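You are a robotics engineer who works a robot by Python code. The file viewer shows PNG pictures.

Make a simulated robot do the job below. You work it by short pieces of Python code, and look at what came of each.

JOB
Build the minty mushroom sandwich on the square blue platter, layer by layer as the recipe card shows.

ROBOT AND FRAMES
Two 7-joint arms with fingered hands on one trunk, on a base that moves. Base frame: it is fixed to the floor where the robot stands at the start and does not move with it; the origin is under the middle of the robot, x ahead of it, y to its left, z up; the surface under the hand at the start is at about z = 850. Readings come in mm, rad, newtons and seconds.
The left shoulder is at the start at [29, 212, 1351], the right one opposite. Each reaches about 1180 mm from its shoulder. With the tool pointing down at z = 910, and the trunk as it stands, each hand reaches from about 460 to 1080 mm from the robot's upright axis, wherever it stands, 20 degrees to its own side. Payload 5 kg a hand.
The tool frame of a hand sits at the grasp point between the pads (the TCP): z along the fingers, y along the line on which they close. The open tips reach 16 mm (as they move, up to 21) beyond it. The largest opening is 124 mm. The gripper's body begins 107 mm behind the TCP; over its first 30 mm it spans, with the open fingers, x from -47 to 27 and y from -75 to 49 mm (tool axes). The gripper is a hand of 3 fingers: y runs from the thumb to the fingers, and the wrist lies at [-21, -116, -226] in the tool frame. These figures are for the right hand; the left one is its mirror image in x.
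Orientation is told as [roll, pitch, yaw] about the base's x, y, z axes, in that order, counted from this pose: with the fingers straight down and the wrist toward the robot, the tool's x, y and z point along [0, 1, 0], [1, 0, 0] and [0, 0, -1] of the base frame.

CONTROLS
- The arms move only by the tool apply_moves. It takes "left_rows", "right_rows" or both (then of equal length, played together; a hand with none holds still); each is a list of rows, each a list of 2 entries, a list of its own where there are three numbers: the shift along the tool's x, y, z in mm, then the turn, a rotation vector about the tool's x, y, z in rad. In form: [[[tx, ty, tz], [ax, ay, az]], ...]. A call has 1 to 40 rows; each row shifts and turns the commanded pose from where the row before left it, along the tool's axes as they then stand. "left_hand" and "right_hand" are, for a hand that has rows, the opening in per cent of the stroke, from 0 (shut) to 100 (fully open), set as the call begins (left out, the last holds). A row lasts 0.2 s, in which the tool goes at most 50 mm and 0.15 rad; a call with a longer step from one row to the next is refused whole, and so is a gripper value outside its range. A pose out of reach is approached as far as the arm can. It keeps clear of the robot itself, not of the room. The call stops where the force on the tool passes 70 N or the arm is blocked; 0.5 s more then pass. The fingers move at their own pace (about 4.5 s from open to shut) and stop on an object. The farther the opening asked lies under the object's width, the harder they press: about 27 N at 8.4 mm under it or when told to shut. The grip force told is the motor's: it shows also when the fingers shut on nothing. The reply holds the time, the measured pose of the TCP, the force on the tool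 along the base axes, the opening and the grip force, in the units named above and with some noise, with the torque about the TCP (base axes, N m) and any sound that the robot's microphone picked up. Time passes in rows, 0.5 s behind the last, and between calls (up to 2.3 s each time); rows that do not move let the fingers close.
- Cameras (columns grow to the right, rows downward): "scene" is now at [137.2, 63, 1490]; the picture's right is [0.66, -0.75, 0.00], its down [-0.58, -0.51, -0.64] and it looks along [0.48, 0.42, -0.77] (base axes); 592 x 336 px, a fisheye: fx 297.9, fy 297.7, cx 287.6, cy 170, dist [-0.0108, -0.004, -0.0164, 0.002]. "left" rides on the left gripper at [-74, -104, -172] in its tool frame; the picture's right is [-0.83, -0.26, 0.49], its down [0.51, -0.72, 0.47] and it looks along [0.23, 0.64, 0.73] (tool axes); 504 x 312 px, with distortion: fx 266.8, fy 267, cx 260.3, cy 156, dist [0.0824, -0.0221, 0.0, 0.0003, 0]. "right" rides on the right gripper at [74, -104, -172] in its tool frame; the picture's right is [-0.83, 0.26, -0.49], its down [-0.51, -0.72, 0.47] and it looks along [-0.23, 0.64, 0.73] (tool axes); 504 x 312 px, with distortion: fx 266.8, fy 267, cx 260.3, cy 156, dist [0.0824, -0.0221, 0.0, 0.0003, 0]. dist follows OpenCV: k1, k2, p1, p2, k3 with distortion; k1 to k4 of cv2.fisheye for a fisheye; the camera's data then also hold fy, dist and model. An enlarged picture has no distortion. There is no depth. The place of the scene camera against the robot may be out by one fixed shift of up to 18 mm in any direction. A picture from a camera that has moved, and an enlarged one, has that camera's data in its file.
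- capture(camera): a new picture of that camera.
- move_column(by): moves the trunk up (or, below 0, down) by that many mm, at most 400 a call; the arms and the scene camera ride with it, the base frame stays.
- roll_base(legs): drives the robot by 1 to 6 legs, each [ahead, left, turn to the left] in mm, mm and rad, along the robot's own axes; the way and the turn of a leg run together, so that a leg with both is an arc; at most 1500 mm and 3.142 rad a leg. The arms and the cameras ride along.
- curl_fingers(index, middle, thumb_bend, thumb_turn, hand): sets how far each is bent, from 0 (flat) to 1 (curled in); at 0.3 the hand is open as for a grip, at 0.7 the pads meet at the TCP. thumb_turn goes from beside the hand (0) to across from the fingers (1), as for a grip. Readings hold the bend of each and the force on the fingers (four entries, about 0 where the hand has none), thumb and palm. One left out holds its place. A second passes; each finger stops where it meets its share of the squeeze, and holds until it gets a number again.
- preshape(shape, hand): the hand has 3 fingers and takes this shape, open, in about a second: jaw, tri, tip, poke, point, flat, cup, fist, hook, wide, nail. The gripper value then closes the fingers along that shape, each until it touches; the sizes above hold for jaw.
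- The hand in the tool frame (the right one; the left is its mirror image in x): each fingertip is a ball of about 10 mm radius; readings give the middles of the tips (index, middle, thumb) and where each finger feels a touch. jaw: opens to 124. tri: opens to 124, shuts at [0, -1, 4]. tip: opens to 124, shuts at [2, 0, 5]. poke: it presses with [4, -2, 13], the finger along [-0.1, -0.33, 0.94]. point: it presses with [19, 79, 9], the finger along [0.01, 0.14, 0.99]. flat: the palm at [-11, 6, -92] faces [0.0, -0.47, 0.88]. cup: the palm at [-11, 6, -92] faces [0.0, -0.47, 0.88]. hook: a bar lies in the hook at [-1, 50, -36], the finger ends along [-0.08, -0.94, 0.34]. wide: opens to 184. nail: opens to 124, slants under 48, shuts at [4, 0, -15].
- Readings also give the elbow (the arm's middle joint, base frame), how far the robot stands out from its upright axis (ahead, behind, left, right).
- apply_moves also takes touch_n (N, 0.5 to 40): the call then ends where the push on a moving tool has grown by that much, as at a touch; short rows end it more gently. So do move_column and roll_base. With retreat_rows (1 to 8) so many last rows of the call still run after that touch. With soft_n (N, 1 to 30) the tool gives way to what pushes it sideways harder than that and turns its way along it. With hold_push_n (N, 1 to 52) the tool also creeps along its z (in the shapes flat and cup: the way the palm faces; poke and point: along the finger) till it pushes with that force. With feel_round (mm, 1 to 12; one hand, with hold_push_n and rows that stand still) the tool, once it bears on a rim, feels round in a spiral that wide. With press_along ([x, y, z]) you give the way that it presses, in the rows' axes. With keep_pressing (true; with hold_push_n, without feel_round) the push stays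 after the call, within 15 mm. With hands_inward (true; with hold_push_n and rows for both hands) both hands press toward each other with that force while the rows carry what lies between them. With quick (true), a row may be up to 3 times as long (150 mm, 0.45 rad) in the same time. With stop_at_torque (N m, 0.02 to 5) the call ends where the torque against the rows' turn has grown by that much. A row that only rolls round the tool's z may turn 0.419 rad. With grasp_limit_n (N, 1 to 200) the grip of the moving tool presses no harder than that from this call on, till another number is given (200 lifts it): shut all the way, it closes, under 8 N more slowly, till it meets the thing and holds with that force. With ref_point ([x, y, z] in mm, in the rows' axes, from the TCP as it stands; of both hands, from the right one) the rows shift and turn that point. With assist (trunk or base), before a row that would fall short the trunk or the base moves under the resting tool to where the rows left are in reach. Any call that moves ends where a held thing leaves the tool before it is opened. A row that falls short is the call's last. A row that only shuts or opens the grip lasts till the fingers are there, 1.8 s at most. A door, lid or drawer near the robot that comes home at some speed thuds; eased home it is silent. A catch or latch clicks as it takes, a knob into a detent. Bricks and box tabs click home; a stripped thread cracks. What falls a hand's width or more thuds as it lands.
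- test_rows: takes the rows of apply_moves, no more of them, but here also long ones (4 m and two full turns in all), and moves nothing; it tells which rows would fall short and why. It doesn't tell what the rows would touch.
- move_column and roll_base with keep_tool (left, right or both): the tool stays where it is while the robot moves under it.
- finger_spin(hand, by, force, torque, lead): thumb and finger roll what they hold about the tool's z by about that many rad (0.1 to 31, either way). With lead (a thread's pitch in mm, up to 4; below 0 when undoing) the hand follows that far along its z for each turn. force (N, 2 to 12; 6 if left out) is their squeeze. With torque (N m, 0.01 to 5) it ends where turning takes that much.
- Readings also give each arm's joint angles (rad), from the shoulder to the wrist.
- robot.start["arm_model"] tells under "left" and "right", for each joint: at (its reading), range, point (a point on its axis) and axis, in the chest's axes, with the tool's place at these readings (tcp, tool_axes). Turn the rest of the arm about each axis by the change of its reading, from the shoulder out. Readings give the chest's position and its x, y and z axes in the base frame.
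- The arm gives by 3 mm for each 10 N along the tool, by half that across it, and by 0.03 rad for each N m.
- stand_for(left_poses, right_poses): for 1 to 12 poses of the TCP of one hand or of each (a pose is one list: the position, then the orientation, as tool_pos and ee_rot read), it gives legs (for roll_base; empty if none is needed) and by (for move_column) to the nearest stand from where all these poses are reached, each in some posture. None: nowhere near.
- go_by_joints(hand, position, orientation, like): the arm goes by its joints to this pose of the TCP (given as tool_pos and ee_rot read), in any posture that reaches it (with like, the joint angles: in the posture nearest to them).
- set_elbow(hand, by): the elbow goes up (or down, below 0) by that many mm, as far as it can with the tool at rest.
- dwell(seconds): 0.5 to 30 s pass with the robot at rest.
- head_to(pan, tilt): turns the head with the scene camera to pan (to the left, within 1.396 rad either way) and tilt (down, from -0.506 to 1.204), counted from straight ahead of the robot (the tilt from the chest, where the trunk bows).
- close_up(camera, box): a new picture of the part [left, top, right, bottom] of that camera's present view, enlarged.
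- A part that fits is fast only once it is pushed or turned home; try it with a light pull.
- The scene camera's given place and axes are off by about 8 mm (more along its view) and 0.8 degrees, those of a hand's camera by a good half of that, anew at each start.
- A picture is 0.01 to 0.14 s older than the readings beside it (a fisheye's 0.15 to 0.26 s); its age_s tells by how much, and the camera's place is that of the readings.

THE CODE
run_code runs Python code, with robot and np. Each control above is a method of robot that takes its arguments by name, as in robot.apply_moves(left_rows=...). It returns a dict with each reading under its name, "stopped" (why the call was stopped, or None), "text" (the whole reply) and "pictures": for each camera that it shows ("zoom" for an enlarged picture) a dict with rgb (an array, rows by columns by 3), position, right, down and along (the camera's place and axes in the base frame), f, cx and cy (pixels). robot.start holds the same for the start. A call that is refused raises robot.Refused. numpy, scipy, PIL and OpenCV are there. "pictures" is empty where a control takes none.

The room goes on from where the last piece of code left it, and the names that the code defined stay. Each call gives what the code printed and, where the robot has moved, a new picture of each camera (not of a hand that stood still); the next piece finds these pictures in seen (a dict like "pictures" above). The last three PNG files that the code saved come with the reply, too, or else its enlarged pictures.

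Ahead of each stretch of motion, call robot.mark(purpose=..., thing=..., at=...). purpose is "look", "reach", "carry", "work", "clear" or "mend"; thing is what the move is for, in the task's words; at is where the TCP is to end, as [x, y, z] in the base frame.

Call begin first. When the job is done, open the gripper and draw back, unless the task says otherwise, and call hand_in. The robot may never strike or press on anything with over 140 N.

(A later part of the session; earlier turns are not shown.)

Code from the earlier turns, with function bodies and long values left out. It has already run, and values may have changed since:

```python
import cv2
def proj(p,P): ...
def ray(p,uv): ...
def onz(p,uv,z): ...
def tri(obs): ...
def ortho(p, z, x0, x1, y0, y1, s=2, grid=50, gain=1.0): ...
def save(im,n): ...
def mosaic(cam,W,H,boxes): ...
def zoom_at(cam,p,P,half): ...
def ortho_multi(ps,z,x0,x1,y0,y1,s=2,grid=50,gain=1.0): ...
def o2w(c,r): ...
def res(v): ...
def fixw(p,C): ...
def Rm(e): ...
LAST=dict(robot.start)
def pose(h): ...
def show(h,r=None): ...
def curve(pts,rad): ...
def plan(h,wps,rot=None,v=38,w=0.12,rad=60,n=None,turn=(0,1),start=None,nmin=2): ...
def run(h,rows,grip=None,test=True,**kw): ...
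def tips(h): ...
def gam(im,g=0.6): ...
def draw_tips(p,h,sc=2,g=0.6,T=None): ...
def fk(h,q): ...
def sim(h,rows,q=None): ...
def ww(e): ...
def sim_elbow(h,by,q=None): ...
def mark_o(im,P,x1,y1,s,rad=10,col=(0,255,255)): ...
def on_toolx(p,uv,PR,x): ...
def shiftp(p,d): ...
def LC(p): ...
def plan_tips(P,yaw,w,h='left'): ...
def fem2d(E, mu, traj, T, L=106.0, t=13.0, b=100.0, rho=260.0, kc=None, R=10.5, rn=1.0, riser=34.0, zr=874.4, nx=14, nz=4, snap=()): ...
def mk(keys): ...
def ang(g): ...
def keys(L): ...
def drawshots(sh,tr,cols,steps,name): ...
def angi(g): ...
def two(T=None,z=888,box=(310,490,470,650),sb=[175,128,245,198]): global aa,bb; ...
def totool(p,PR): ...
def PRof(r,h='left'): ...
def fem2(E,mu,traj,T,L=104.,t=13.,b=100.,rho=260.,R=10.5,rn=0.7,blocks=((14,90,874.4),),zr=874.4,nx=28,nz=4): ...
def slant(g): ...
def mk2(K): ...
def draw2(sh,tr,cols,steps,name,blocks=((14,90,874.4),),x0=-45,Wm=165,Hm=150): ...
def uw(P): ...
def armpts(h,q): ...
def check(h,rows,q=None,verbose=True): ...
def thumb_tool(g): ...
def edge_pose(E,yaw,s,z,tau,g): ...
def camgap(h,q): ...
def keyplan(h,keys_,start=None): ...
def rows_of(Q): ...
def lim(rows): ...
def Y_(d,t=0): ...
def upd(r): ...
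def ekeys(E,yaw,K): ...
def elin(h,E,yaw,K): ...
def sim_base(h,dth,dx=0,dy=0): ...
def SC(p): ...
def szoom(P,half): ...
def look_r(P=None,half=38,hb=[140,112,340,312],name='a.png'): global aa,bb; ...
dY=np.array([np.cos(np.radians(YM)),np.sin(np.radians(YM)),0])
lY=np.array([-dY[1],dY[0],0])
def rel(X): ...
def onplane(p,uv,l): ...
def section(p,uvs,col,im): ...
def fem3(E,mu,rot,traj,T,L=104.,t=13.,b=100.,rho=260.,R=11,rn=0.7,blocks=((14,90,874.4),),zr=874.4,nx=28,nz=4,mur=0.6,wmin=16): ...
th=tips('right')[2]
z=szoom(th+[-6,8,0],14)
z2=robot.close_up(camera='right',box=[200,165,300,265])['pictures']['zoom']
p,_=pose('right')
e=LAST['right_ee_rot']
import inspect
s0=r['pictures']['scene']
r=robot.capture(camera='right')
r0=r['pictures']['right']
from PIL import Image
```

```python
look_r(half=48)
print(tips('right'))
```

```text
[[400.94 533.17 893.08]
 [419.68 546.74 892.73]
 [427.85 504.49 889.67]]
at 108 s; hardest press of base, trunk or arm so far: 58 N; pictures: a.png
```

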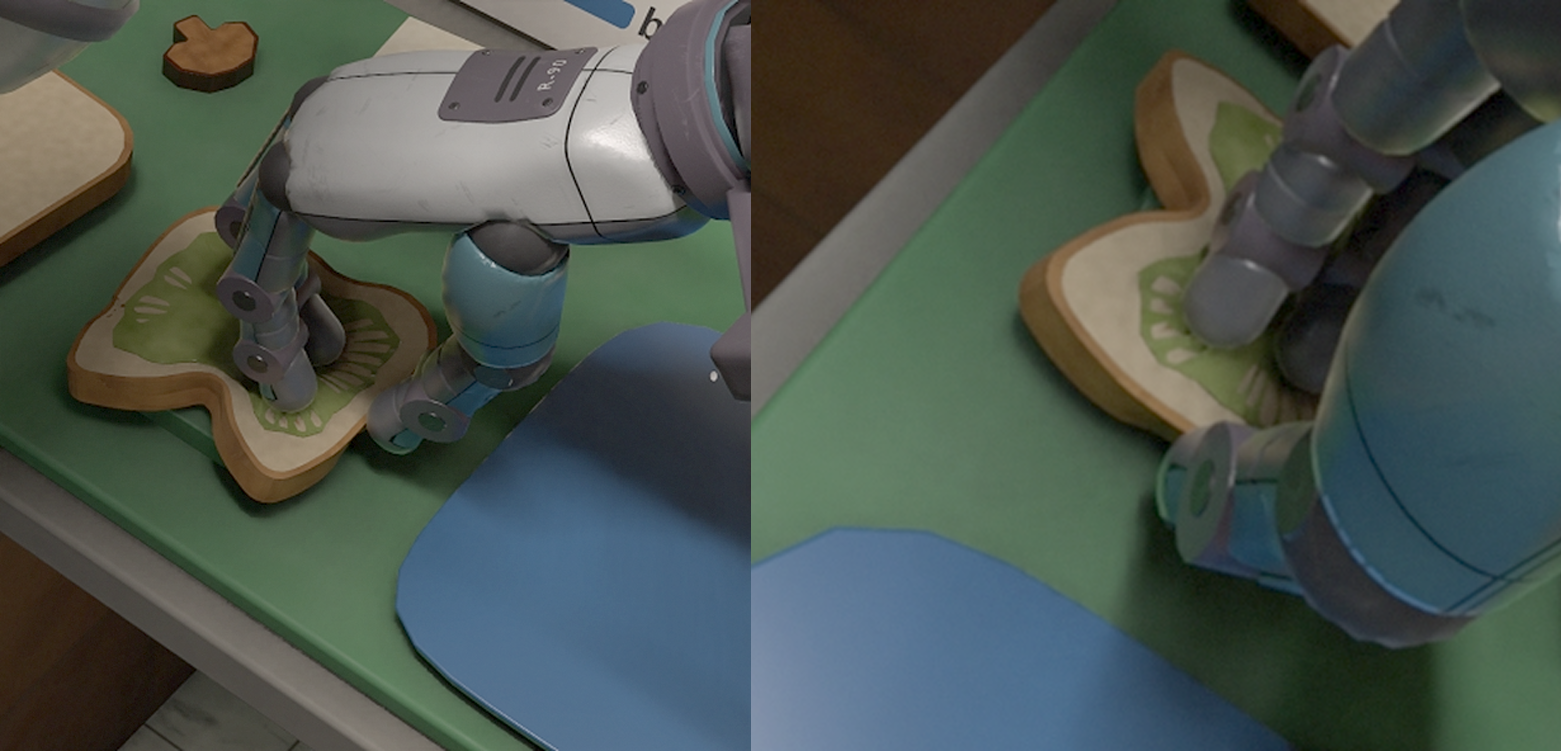

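```python
b1=szoom(np.array([405,520,882.]),24)
a1=robot.close_up(camera='right',box=[195,150,295,250])['pictures']['zoom']
print(b1['rgb'].shape,a1['rgb'].shape,b1['position'],a1['position'])
def dr(p,sc):
    im=cv2.resize(gam(p['rgb']),None,fx=sc,fy=sc,interpolation=cv2.INTER_CUBIC);return im
A=dr(a1,800/a1['rgb'].shape[0]);B=dr(b1,800/b1['rgb'].shape[0])
save(B,'b.png');save(A,'a.png')
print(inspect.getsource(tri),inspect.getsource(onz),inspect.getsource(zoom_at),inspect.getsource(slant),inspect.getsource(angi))
o=[gam(ortho_multi([p],z,340,480,480,640,s=3,grid=20)) for z in (887.4,891.4) for p in (bb,aa)]
save(np.vstack([np.hstack(o[:2]),np.hstack(o[2:])]),'o.png')
```

```text
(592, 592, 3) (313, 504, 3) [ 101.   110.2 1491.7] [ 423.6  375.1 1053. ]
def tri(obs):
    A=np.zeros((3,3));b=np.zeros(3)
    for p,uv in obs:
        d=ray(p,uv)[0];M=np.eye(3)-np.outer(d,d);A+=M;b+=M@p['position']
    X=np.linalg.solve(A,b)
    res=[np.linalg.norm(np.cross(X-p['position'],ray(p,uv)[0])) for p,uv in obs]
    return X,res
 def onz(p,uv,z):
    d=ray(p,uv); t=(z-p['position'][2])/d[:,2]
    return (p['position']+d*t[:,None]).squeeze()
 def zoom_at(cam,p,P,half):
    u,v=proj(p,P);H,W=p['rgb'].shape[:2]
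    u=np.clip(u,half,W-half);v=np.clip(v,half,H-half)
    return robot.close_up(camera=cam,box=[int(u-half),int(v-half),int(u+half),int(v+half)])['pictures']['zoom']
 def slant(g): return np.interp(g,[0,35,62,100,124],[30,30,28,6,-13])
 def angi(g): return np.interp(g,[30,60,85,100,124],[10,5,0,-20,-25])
at 108 s; hardest press of base, trunk or arm so far: 58 N; pictures: b.png, a.png, o.png
```

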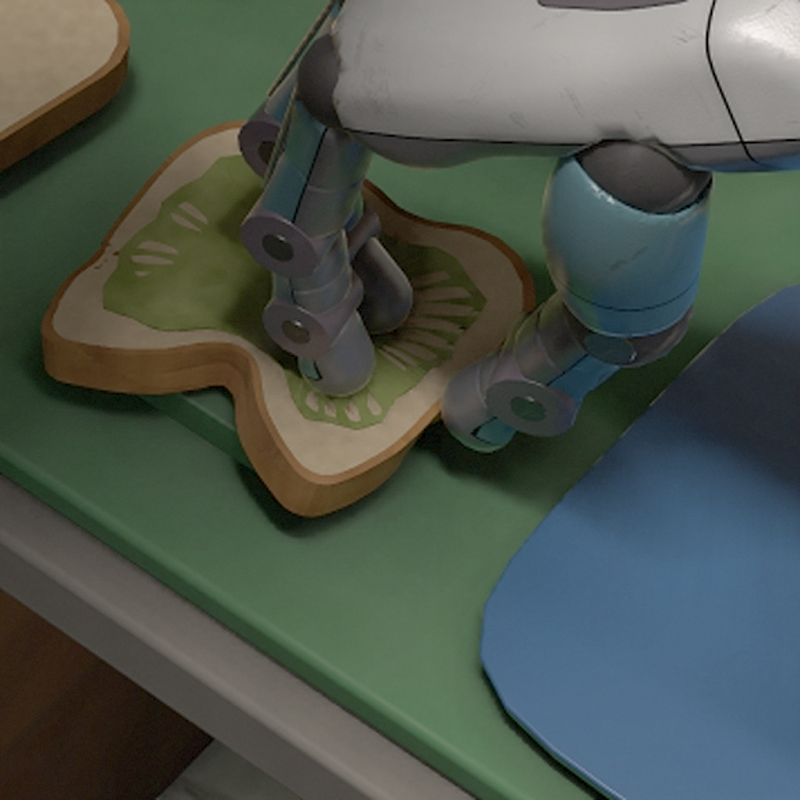

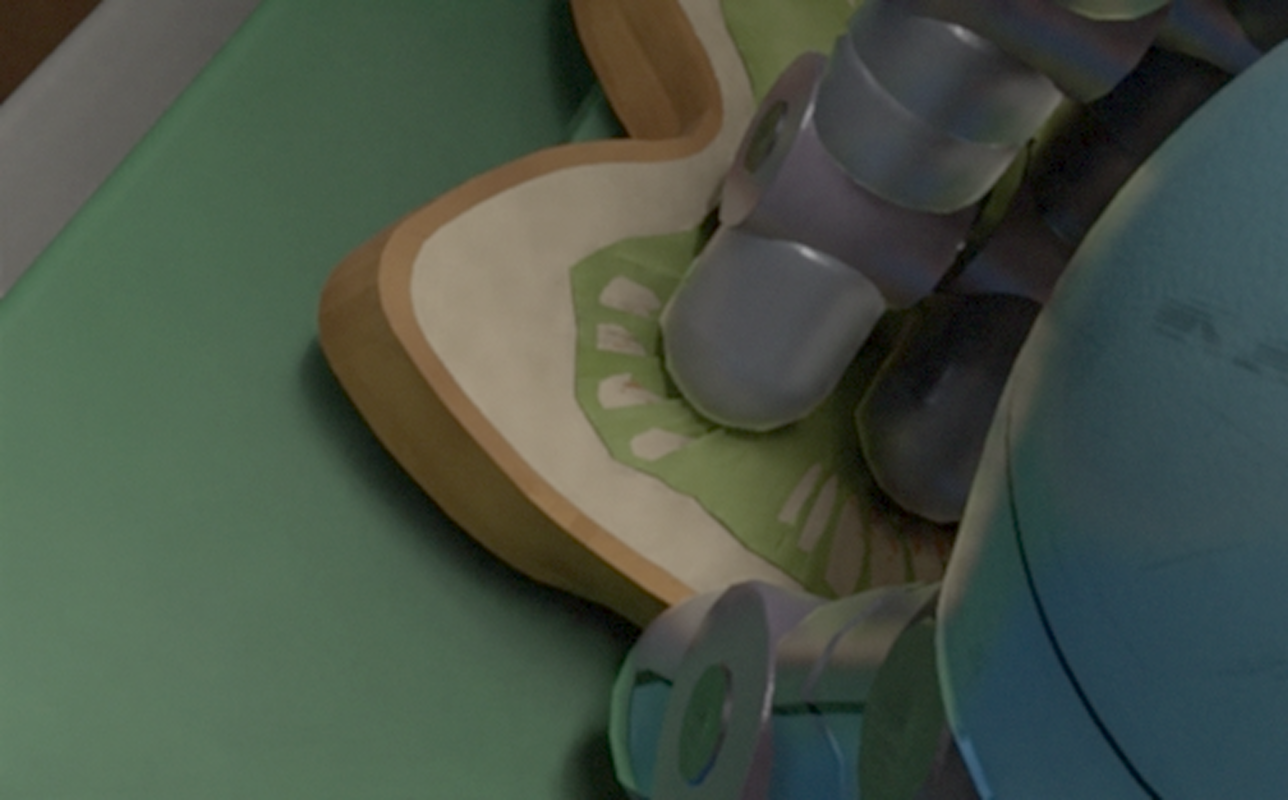

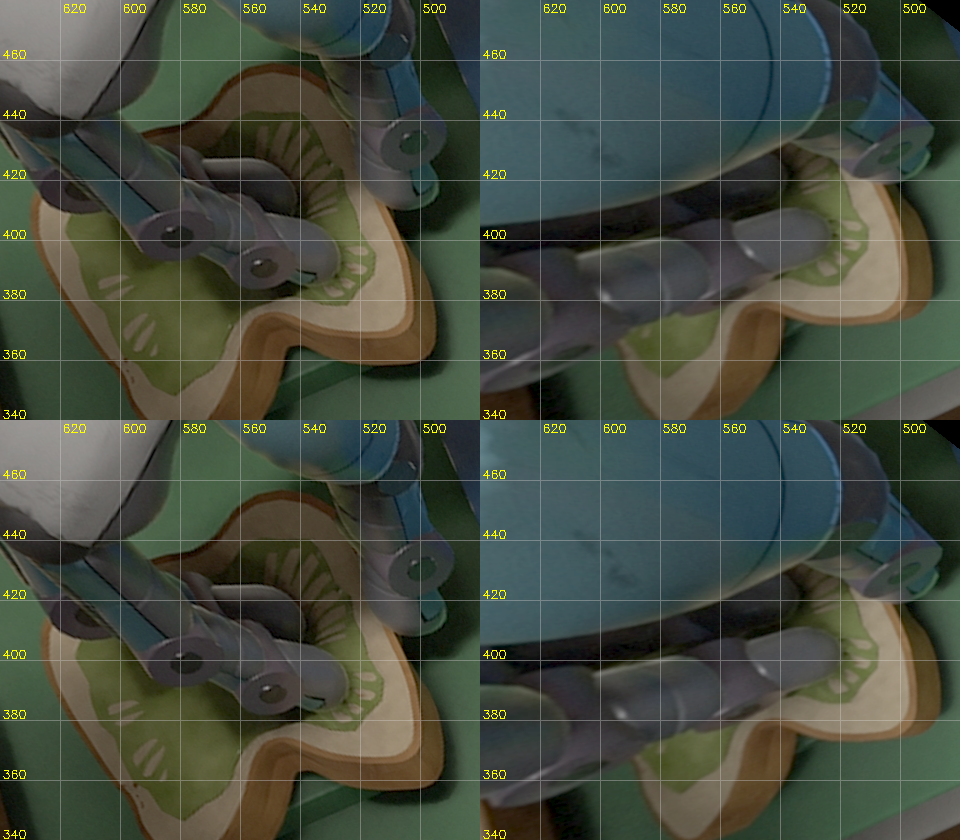

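```python
import time
Es=[6,6,6,6,14,14,14,14];mus=[0.5,1.0,0.5,1.0]*2;rots=[0,0,1,1]*2
def Kf(L):
    # rows: t, thumb s,z, finger s,z
    return [(t,s,z,np.degrees(np.arctan2(fz-z,fs-s)),np.hypot(fs-s,fz-z)-21) for t,s,z,fs,fz in L]
KA=Kf([(0,-13,872.2,130,896),(0.2,-8,872.2,135,895),(0.5,-8,873.5,105,894),(0.9,-8,875.5,75,893),(1.3,-8,875.5,50,893),(1.6,-2,884,46,892),(1.9,8,888,45,892),(2.2,19,889,45,892),(2.3,19,889,45,892),(3.0,30,990,55,997),(3.3,30,990,55,997)])
print(np.round(KA,1))
bl=((17,93,874.4),)
t0=time.time();sh,tr_=fem3(Es,mus,rots,mk2(KA),3.2,blocks=bl);print(time.time()-t0)
draw2(sh,tr_,[0,1,2,3,5,7],[5,9,13,16,19,22,31],'f.png',blocks=bl,Wm=150,Hm=140)
```

```text
[[  0.  -13.  872.2   9.4 124. ]
 [  0.2  -8.  872.2   9.1 123.8]
 [  0.5  -8.  873.5  10.3  93.8]
 [  0.9  -8.  875.5  11.9  63.8]
 [  1.3  -8.  875.5  16.8  39.6]
 [  1.6  -2.  884.    9.5  27.7]
 [  1.9   8.  888.    6.2  16.2]
 [  2.2  19.  889.    6.6   5.2]
 [  2.3  19.  889.    6.6   5.2]
 [  3.   30.  990.   15.6   5. ]
 [  3.3  30.  990.   15.6   5. ]]
6.91612434387207
at 108 s; hardest press of base, trunk or arm so far: 58 N; pictures: f.png
```

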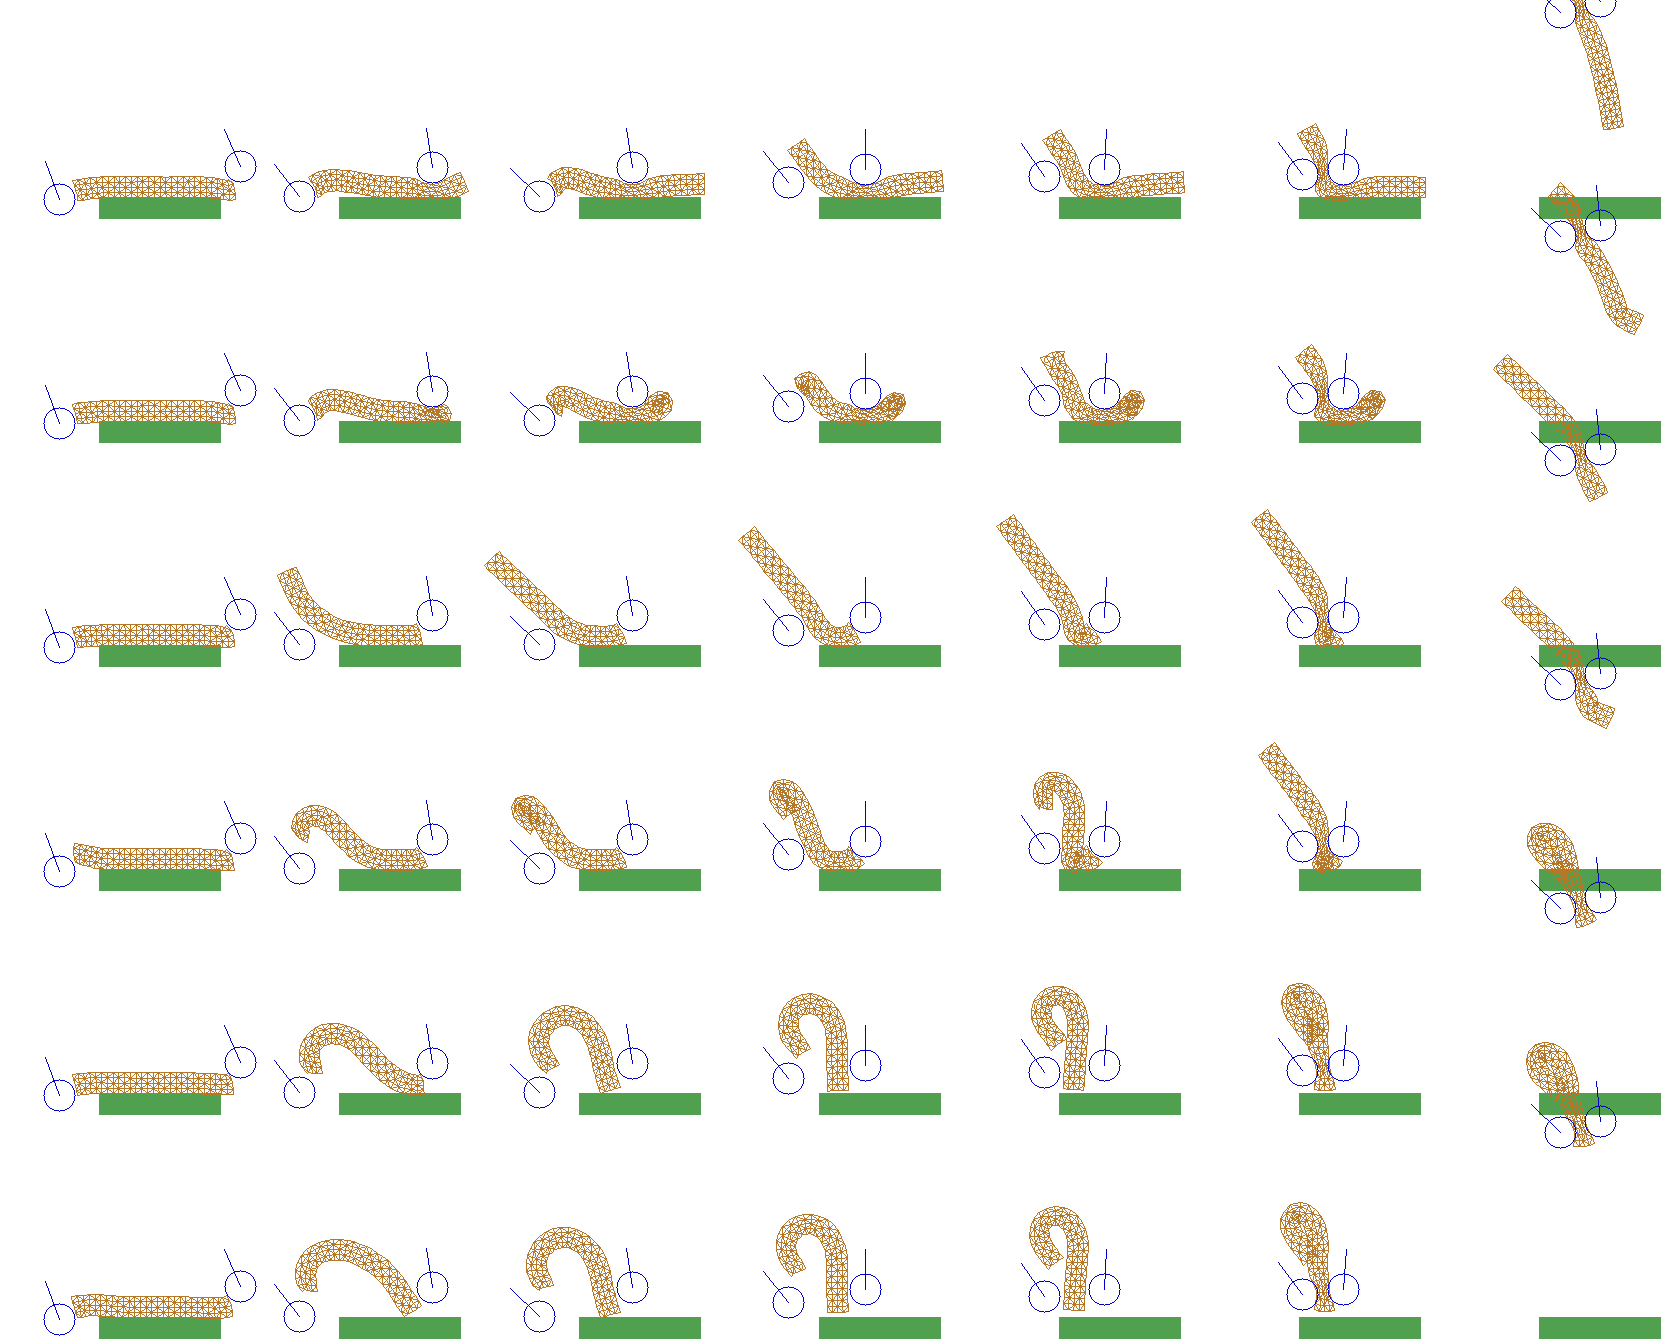

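```python
KB=Kf([(0,-14,875.5,52,901),(0.2,-12,875.5,52,893),(0.45,-6,875.5,52,893),(0.75,-3,884,52,893),(1.05,4,892,52,893),(1.35,14,894,52,893),(1.7,26,890,52,893),(1.8,26,890,52,893),(2.4,30,960,55,967),(2.8,30,960,55,967)])
KC=Kf([(0,-14,875.5,58,901),(0.2,-12,875.5,58,893),(0.45,-6,875.5,58,893),(0.75,-5,884,56,893),(1.05,-3,891,50,893),(1.35,3,888,43,893),(1.7,13,886,38,893),(1.8,13,886,38,893),(2.4,30,960,55,967),(2.8,30,960,55,967)])
for K,nm in((KB,'f.png'),(KC,'g.png')):
    print(np.round(K,1))
    sh,tr_=fem3(Es,mus,rots,mk2(K),2.7,blocks=bl)
    draw2(sh,tr_,[0,1,2,3,6,7],[4,7,10,13,15,17,26],nm,blocks=bl,Wm=150,Hm=125)
```

```text
[[  0.  -14.  875.5  21.1  49.8]
 [  0.2 -12.  875.5  15.3  45.3]
 [  0.4  -6.  875.5  16.8  39.6]
 [  0.8  -3.  884.    9.3  34.7]
 [  1.    4.  892.    1.2  27. ]
 [  1.4  14.  894.   -1.5  17. ]
 [  1.7  26.  890.    6.6   5.2]
 [  1.8  26.  890.    6.6   5.2]
 [  2.4  30.  960.   15.6   5. ]
 [  2.8  30.  960.   15.6   5. ]]
[[  0.  -14.  875.5  19.5  55.4]
 [  0.2 -12.  875.5  14.   51.2]
 [  0.4  -6.  875.5  15.3  45.3]
 [  0.8  -5.  884.    8.4  40.7]
 [  1.   -3.  891.    2.2  32. ]
 [  1.4   3.  888.    7.1  19.3]
 [  1.7  13.  886.   15.6   5. ]
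 [  1.8  13.  886.   15.6   5. ]
 [  2.4  30.  960.   15.6   5. ]
 [  2.8  30.  960.   15.6   5. ]]
at 108 s; hardest press of base, trunk or arm so far: 58 N; pictures: f.png, g.png
```

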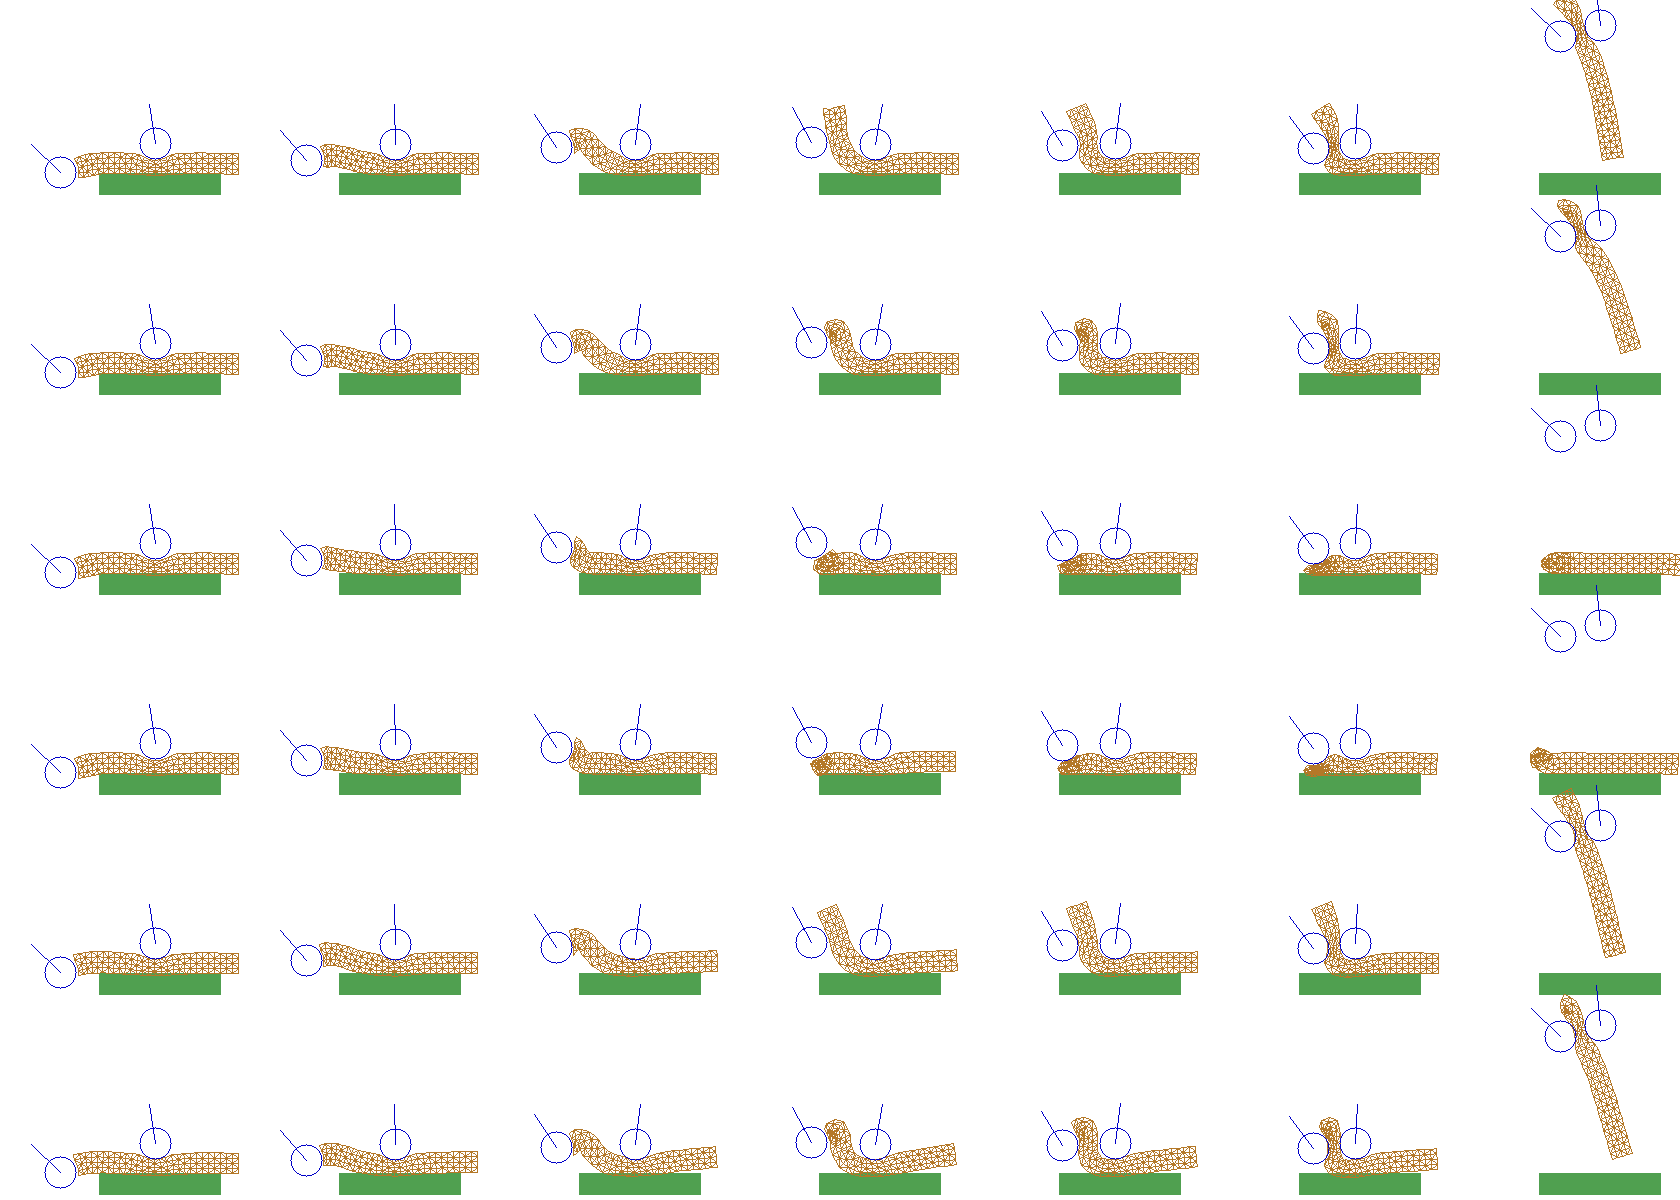

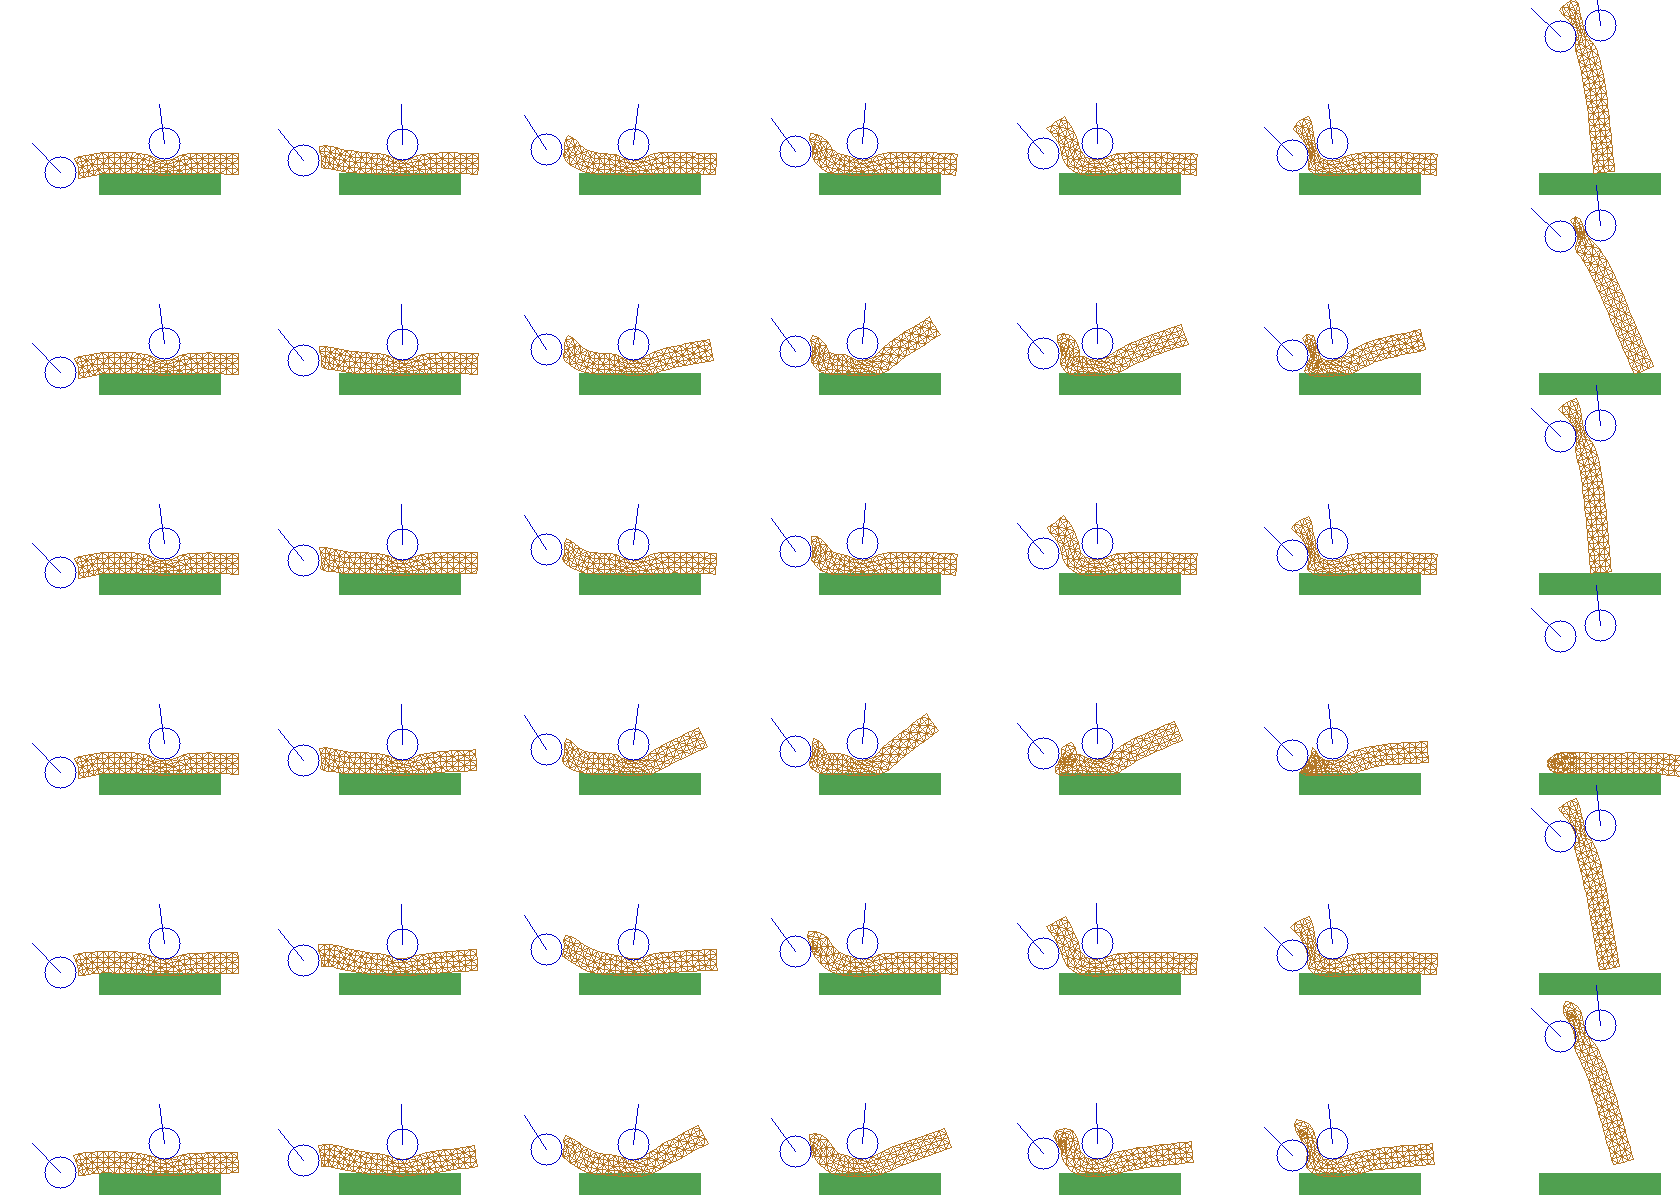

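```python
EM=np.array([415.,514.]);YM=115
def efr(P,E=None,yaw=None):
    E=EM if E is None else E;a=np.radians(YM if yaw is None else yaw);P=np.atleast_2d(P)
    return np.c_[(P[:,:2]-E)@[np.cos(a),np.sin(a)],(P[:,:2]-E)@[-np.sin(a),np.cos(a)],P[:,2]].round(1)
pe,re=edge_pose(EM,YM,-17,874.5,11.5,124)
robot.mark(purpose='mend',thing='bread with mint',at=[float(x) for x in pe])
p,R=pose('right')
r=run('right',plan('right',[p+[0,0,10]],n=2),grasp_limit_n=8)
print(efr(tips('right')))
g0=LAST['right_gripper_width']
n=int(np.ceil((124-g0)/7))
K=[(n//3,-19,893,11,min(124,g0+7*(n//3)+6)),(2*n//3,-19,884,12,min(124,g0+7*(2*n//3)+6)),(n+1,-17,874.5,11.5,124)]
rows=keyplan('right',ekeys(EM,YM,K));print(lim(rows),len(rows))
r=run('right',rows,grip=100)
print(efr(tips('right')))
look_r(np.array([400,550,885.]),half=40)
o=[gam(ortho_multi([p],z,330,480,470,640,s=3,grid=20)) for z in (887.4,883.4) for p in (bb,aa)]
save(np.vstack([np.hstack(o[:2]),np.hstack(o[2:])]),'o.png')
```

```text
t 108.3 stopped stopped in row 2 (right hand): the held thing left the tool; the commanded pose is now the measured one {'tool_pos': [416.9, 521.6, 903.1], 'ee_rot': [-0.003, -0.128, 2.143], 'force': [-1.1, -0.1, -0.4], 'ft_torque': [0.02, -0.04, -0.01], 'gripper_width': 25.5, 'grasp_force': 0.1, 'shape': 'jaw', 'bend': [0.61, 0.61, 0.62, 1.0], 'finger forces': [0.1, 0.0, 0.0, 0.0, 0.1, 0.0], 'fingertips': [[7.4, 23.9, 5.0], [-16.0, 24.3, 4.7], [0.4, -24.7, 3.2]], 'joint angles': [1.421, 0.103, -1.566, 1.361, 1.66, -0.798, -0.679], 'elbow': [523.7, -27.7, 1177.5]} []
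[[ 29.2   5.7 901.2]
 [ 32.7 -17.5 901.6]
 [-17.8  -7.8 896.8]]
(np.float64(4.2), np.float64(0.041)) 16
t 112.0 stopped None {'tool_pos': [391.8, 562.1, 891.8], 'ee_rot': [-0.005, -0.203, 2.004], 'force': [0.4, 1.0, -1.2], 'ft_torque': [0.02, 0.03, -0.03], 'gripper_width': 122.3, 'grasp_force': 0.0, 'shape': 'jaw', 'bend': [0.32, 0.3, 0.3, 0.97], 'finger forces': [0.1, 0.0, 0.0, 0.0, 0.0, 0.0], 'fingertips': [[8.5, 65.6, 6.5], [-15.7, 71.2, 4.1], [0.4, -72.0, 1.5]], 'joint angles': [1.389, 0.058, -1.595, 1.353, 1.529, -0.644, -0.48], 'elbow': [508.5, -8.8, 1163.4]} []
[[119.    9.  898.6]
 [123.9 -15.2 902.2]
 [-16.8   1.3 875.8]]
at 112 s; hardest press of base, trunk or arm so far: 58 N; pictures: scene, right, a.png, o.png
```

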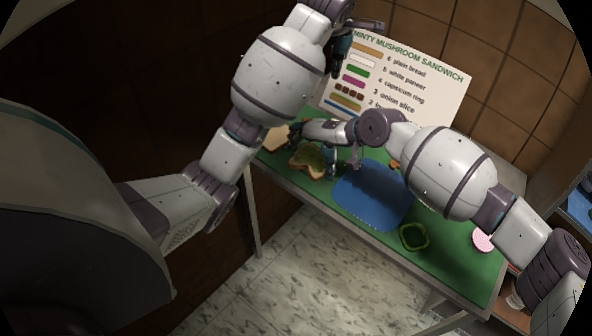

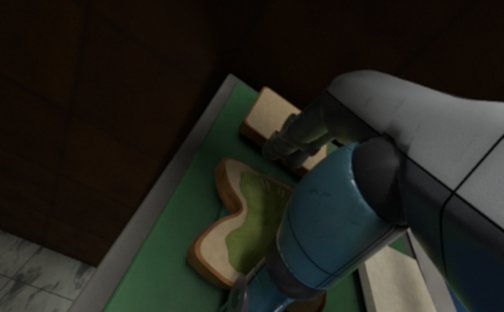

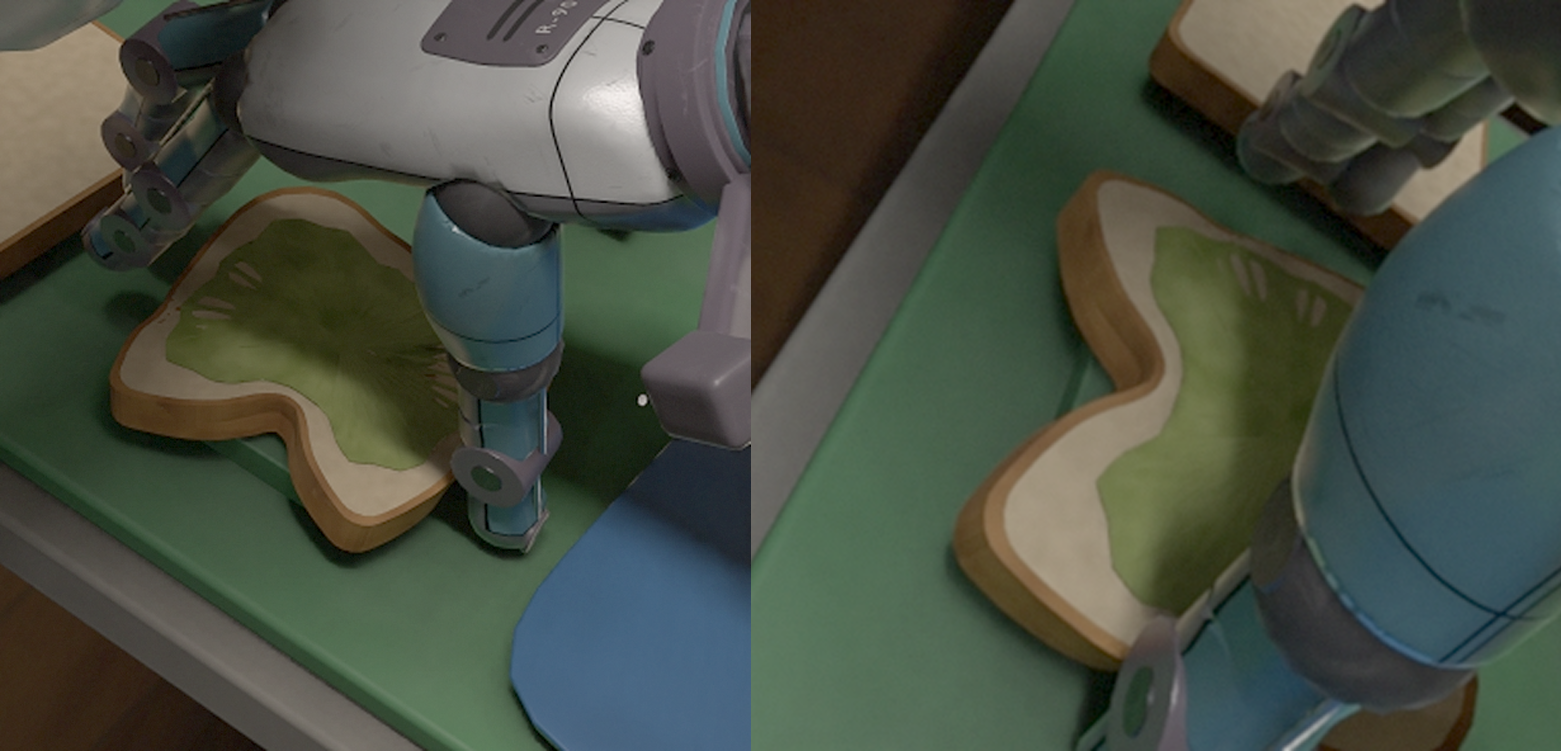

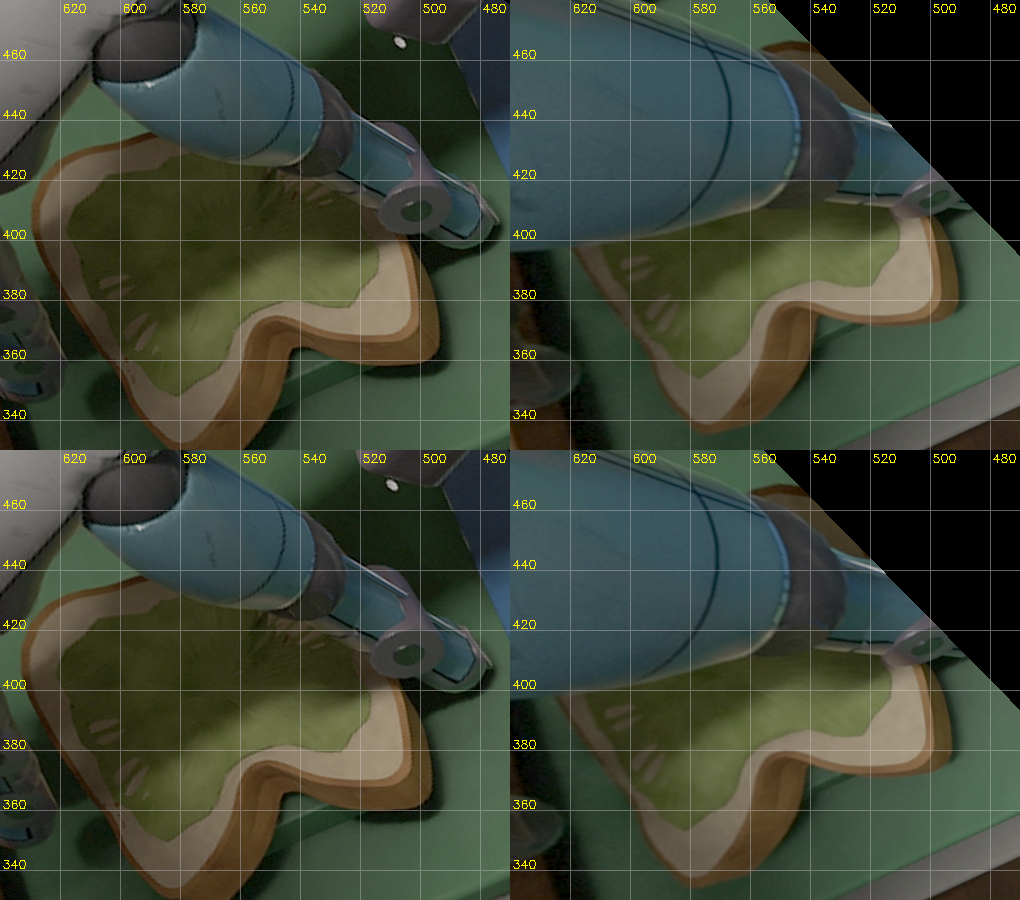

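```python
def est(h='right',E=None,yaw=None):
    T=efr(tips(h),E,yaw);ft=np.array(LAST[h+'_fingertips'])
    return [T[2,0],T[2,2],-np.degrees(LAST[h+'_ee_rot'][1]),-2*ft[2,1]-20.8]
def estage(h,a,b,n,lead=0.27,v=35.,**kw):
    # thumb goes linearly a->b while jaw moves at its own pace
    Q=[np.r_[edge_pose(EM,YM,*a)]];d=abs(a[3]-b[3]);sg=np.sign(b[3]-a[3])
    for i in range(1,n+1):
        f=i/n;g=a[3]+sg*min(d,v*(0.2*i+lead)) if i<n else b[3]
        s=a[0]+f*(b[0]-a[0])+(1-f)*min(d,v*lead)/2*(-sg)*0.8
        Q.append(np.r_[edge_pose(EM,YM,s,a[1]+f*(b[1]-a[1]),a[2]+f*(b[2]-a[2]),g)])
    r=run(h,rows_of(Q),grip=None if d==0 else b[3]/1.24,**kw);print(efr(tips(h)).tolist());return b
robot.mark(purpose='reach',thing='bread with mint',at=[float(x) for x in edge_pose(EM,YM,22,889,9,6)[0]])
c=est();c[3]=124;print(c)
c=estage('right',c,(-12.5,872,11.5,124),2)
c=estage('right',c,(-7.5,874.5,16,86),4)
look_r(np.array([405,535,885.]),half=30,hb=[160,170,360,312],name='b.png')
c=estage('right',c,(-4,876.5,17,50),4)
look_r(np.array([405,535,885.]),half=30,hb=[160,170,360,312])
```

```text
[np.float64(-16.8), np.float64(875.8), np.float64(11.631043241155712), 124]
t 112.7 stopped None {'tool_pos': [390.3, 565.8, 888.0], 'ee_rot': [-0.005, -0.2, 2.005], 'force': [0.9, 0.1, 0.4], 'ft_torque': [-0.08, -0.06, -0.03], 'gripper_width': 122.3, 'grasp_force': 0.2, 'shape': 'jaw', 'bend': [0.32, 0.3, 0.3, 0.97], 'finger forces': [0.0, 0.1, 0.0, 0.0, 1.3, 0.1], 'fingertips': [[8.5, 65.6, 6.5], [-15.7, 71.2, 4.1], [-0.5, -73.3, 2.1]], 'touch': [None, None, [0.3, -75.0, 11.7]], 'joint angles': [1.386, 0.049, -1.595, 1.34, 1.529, -0.644, -0.483], 'elbow': [506.6, -4.6, 1158.5]} []
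[[123.0, 8.8, 894.6], [127.9, -15.4, 898.2], [-14.0, 0.1, 871.4]]
t 114.0 stopped None {'tool_pos': [398.6, 550.7, 893.2], 'ee_rot': [-0.002, -0.262, 2.005], 'force': [1.0, -2.9, 4.2], 'ft_torque': [-0.28, -0.11, 0.01], 'gripper_width': 88.3, 'grasp_force': 8.1, 'shape': 'jaw', 'bend': [0.44, 0.43, 0.41, 0.99], 'finger forces': [0.0, 0.0, 0.0, 0.0, 4.3, 0.0], 'fingertips': [[7.6, 49.6, 6.2], [-16.7, 51.0, 5.0], [0.5, -52.5, 4.3]], 'touch': [None, None, [5.4, -60.1, 15.5]], 'joint angles': [1.351, 0.103, -1.557, 1.381, 1.564, -0.618, -0.552], 'elbow': [509.4, -29.6, 1144.5]} []
[[89.7, 6.8, 900.0], [90.7, -17.5, 901.6], [-9.4, -0.0, 875.4]]
t 115.7 stopped None {'tool_pos': [403.3, 539.9, 889.2], 'ee_rot': [-0.001, -0.293, 2.006], 'force': [0.1, 0.3, 0.5], 'ft_torque': [0.03, 0.02, -0.03], 'gripper_width': 49.6, 'grasp_force': 6.8, 'shape': 'jaw', 'bend': [0.55, 0.55, 0.54, 1.0], 'finger forces': [0.0, 0.0, 0.0, 0.0, 0.0, 0.1], 'fingertips': [[8.2, 33.7, 5.8], [-15.4, 34.1, 4.5], [-0.5, -34.4, 3.5]], 'joint angles': [1.326, 0.138, -1.538, 1.407, 1.581, -0.602, -0.593], 'elbow': [509.4, -50.7, 1134.7]} []
[[62.4, 7.8, 893.4], [62.3, -15.8, 894.8], [-3.5, -0.8, 875.9]]
at 116 s; hardest press of base, trunk or arm so far: 58 N; pictures: scene, right, b.png, a.png
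```

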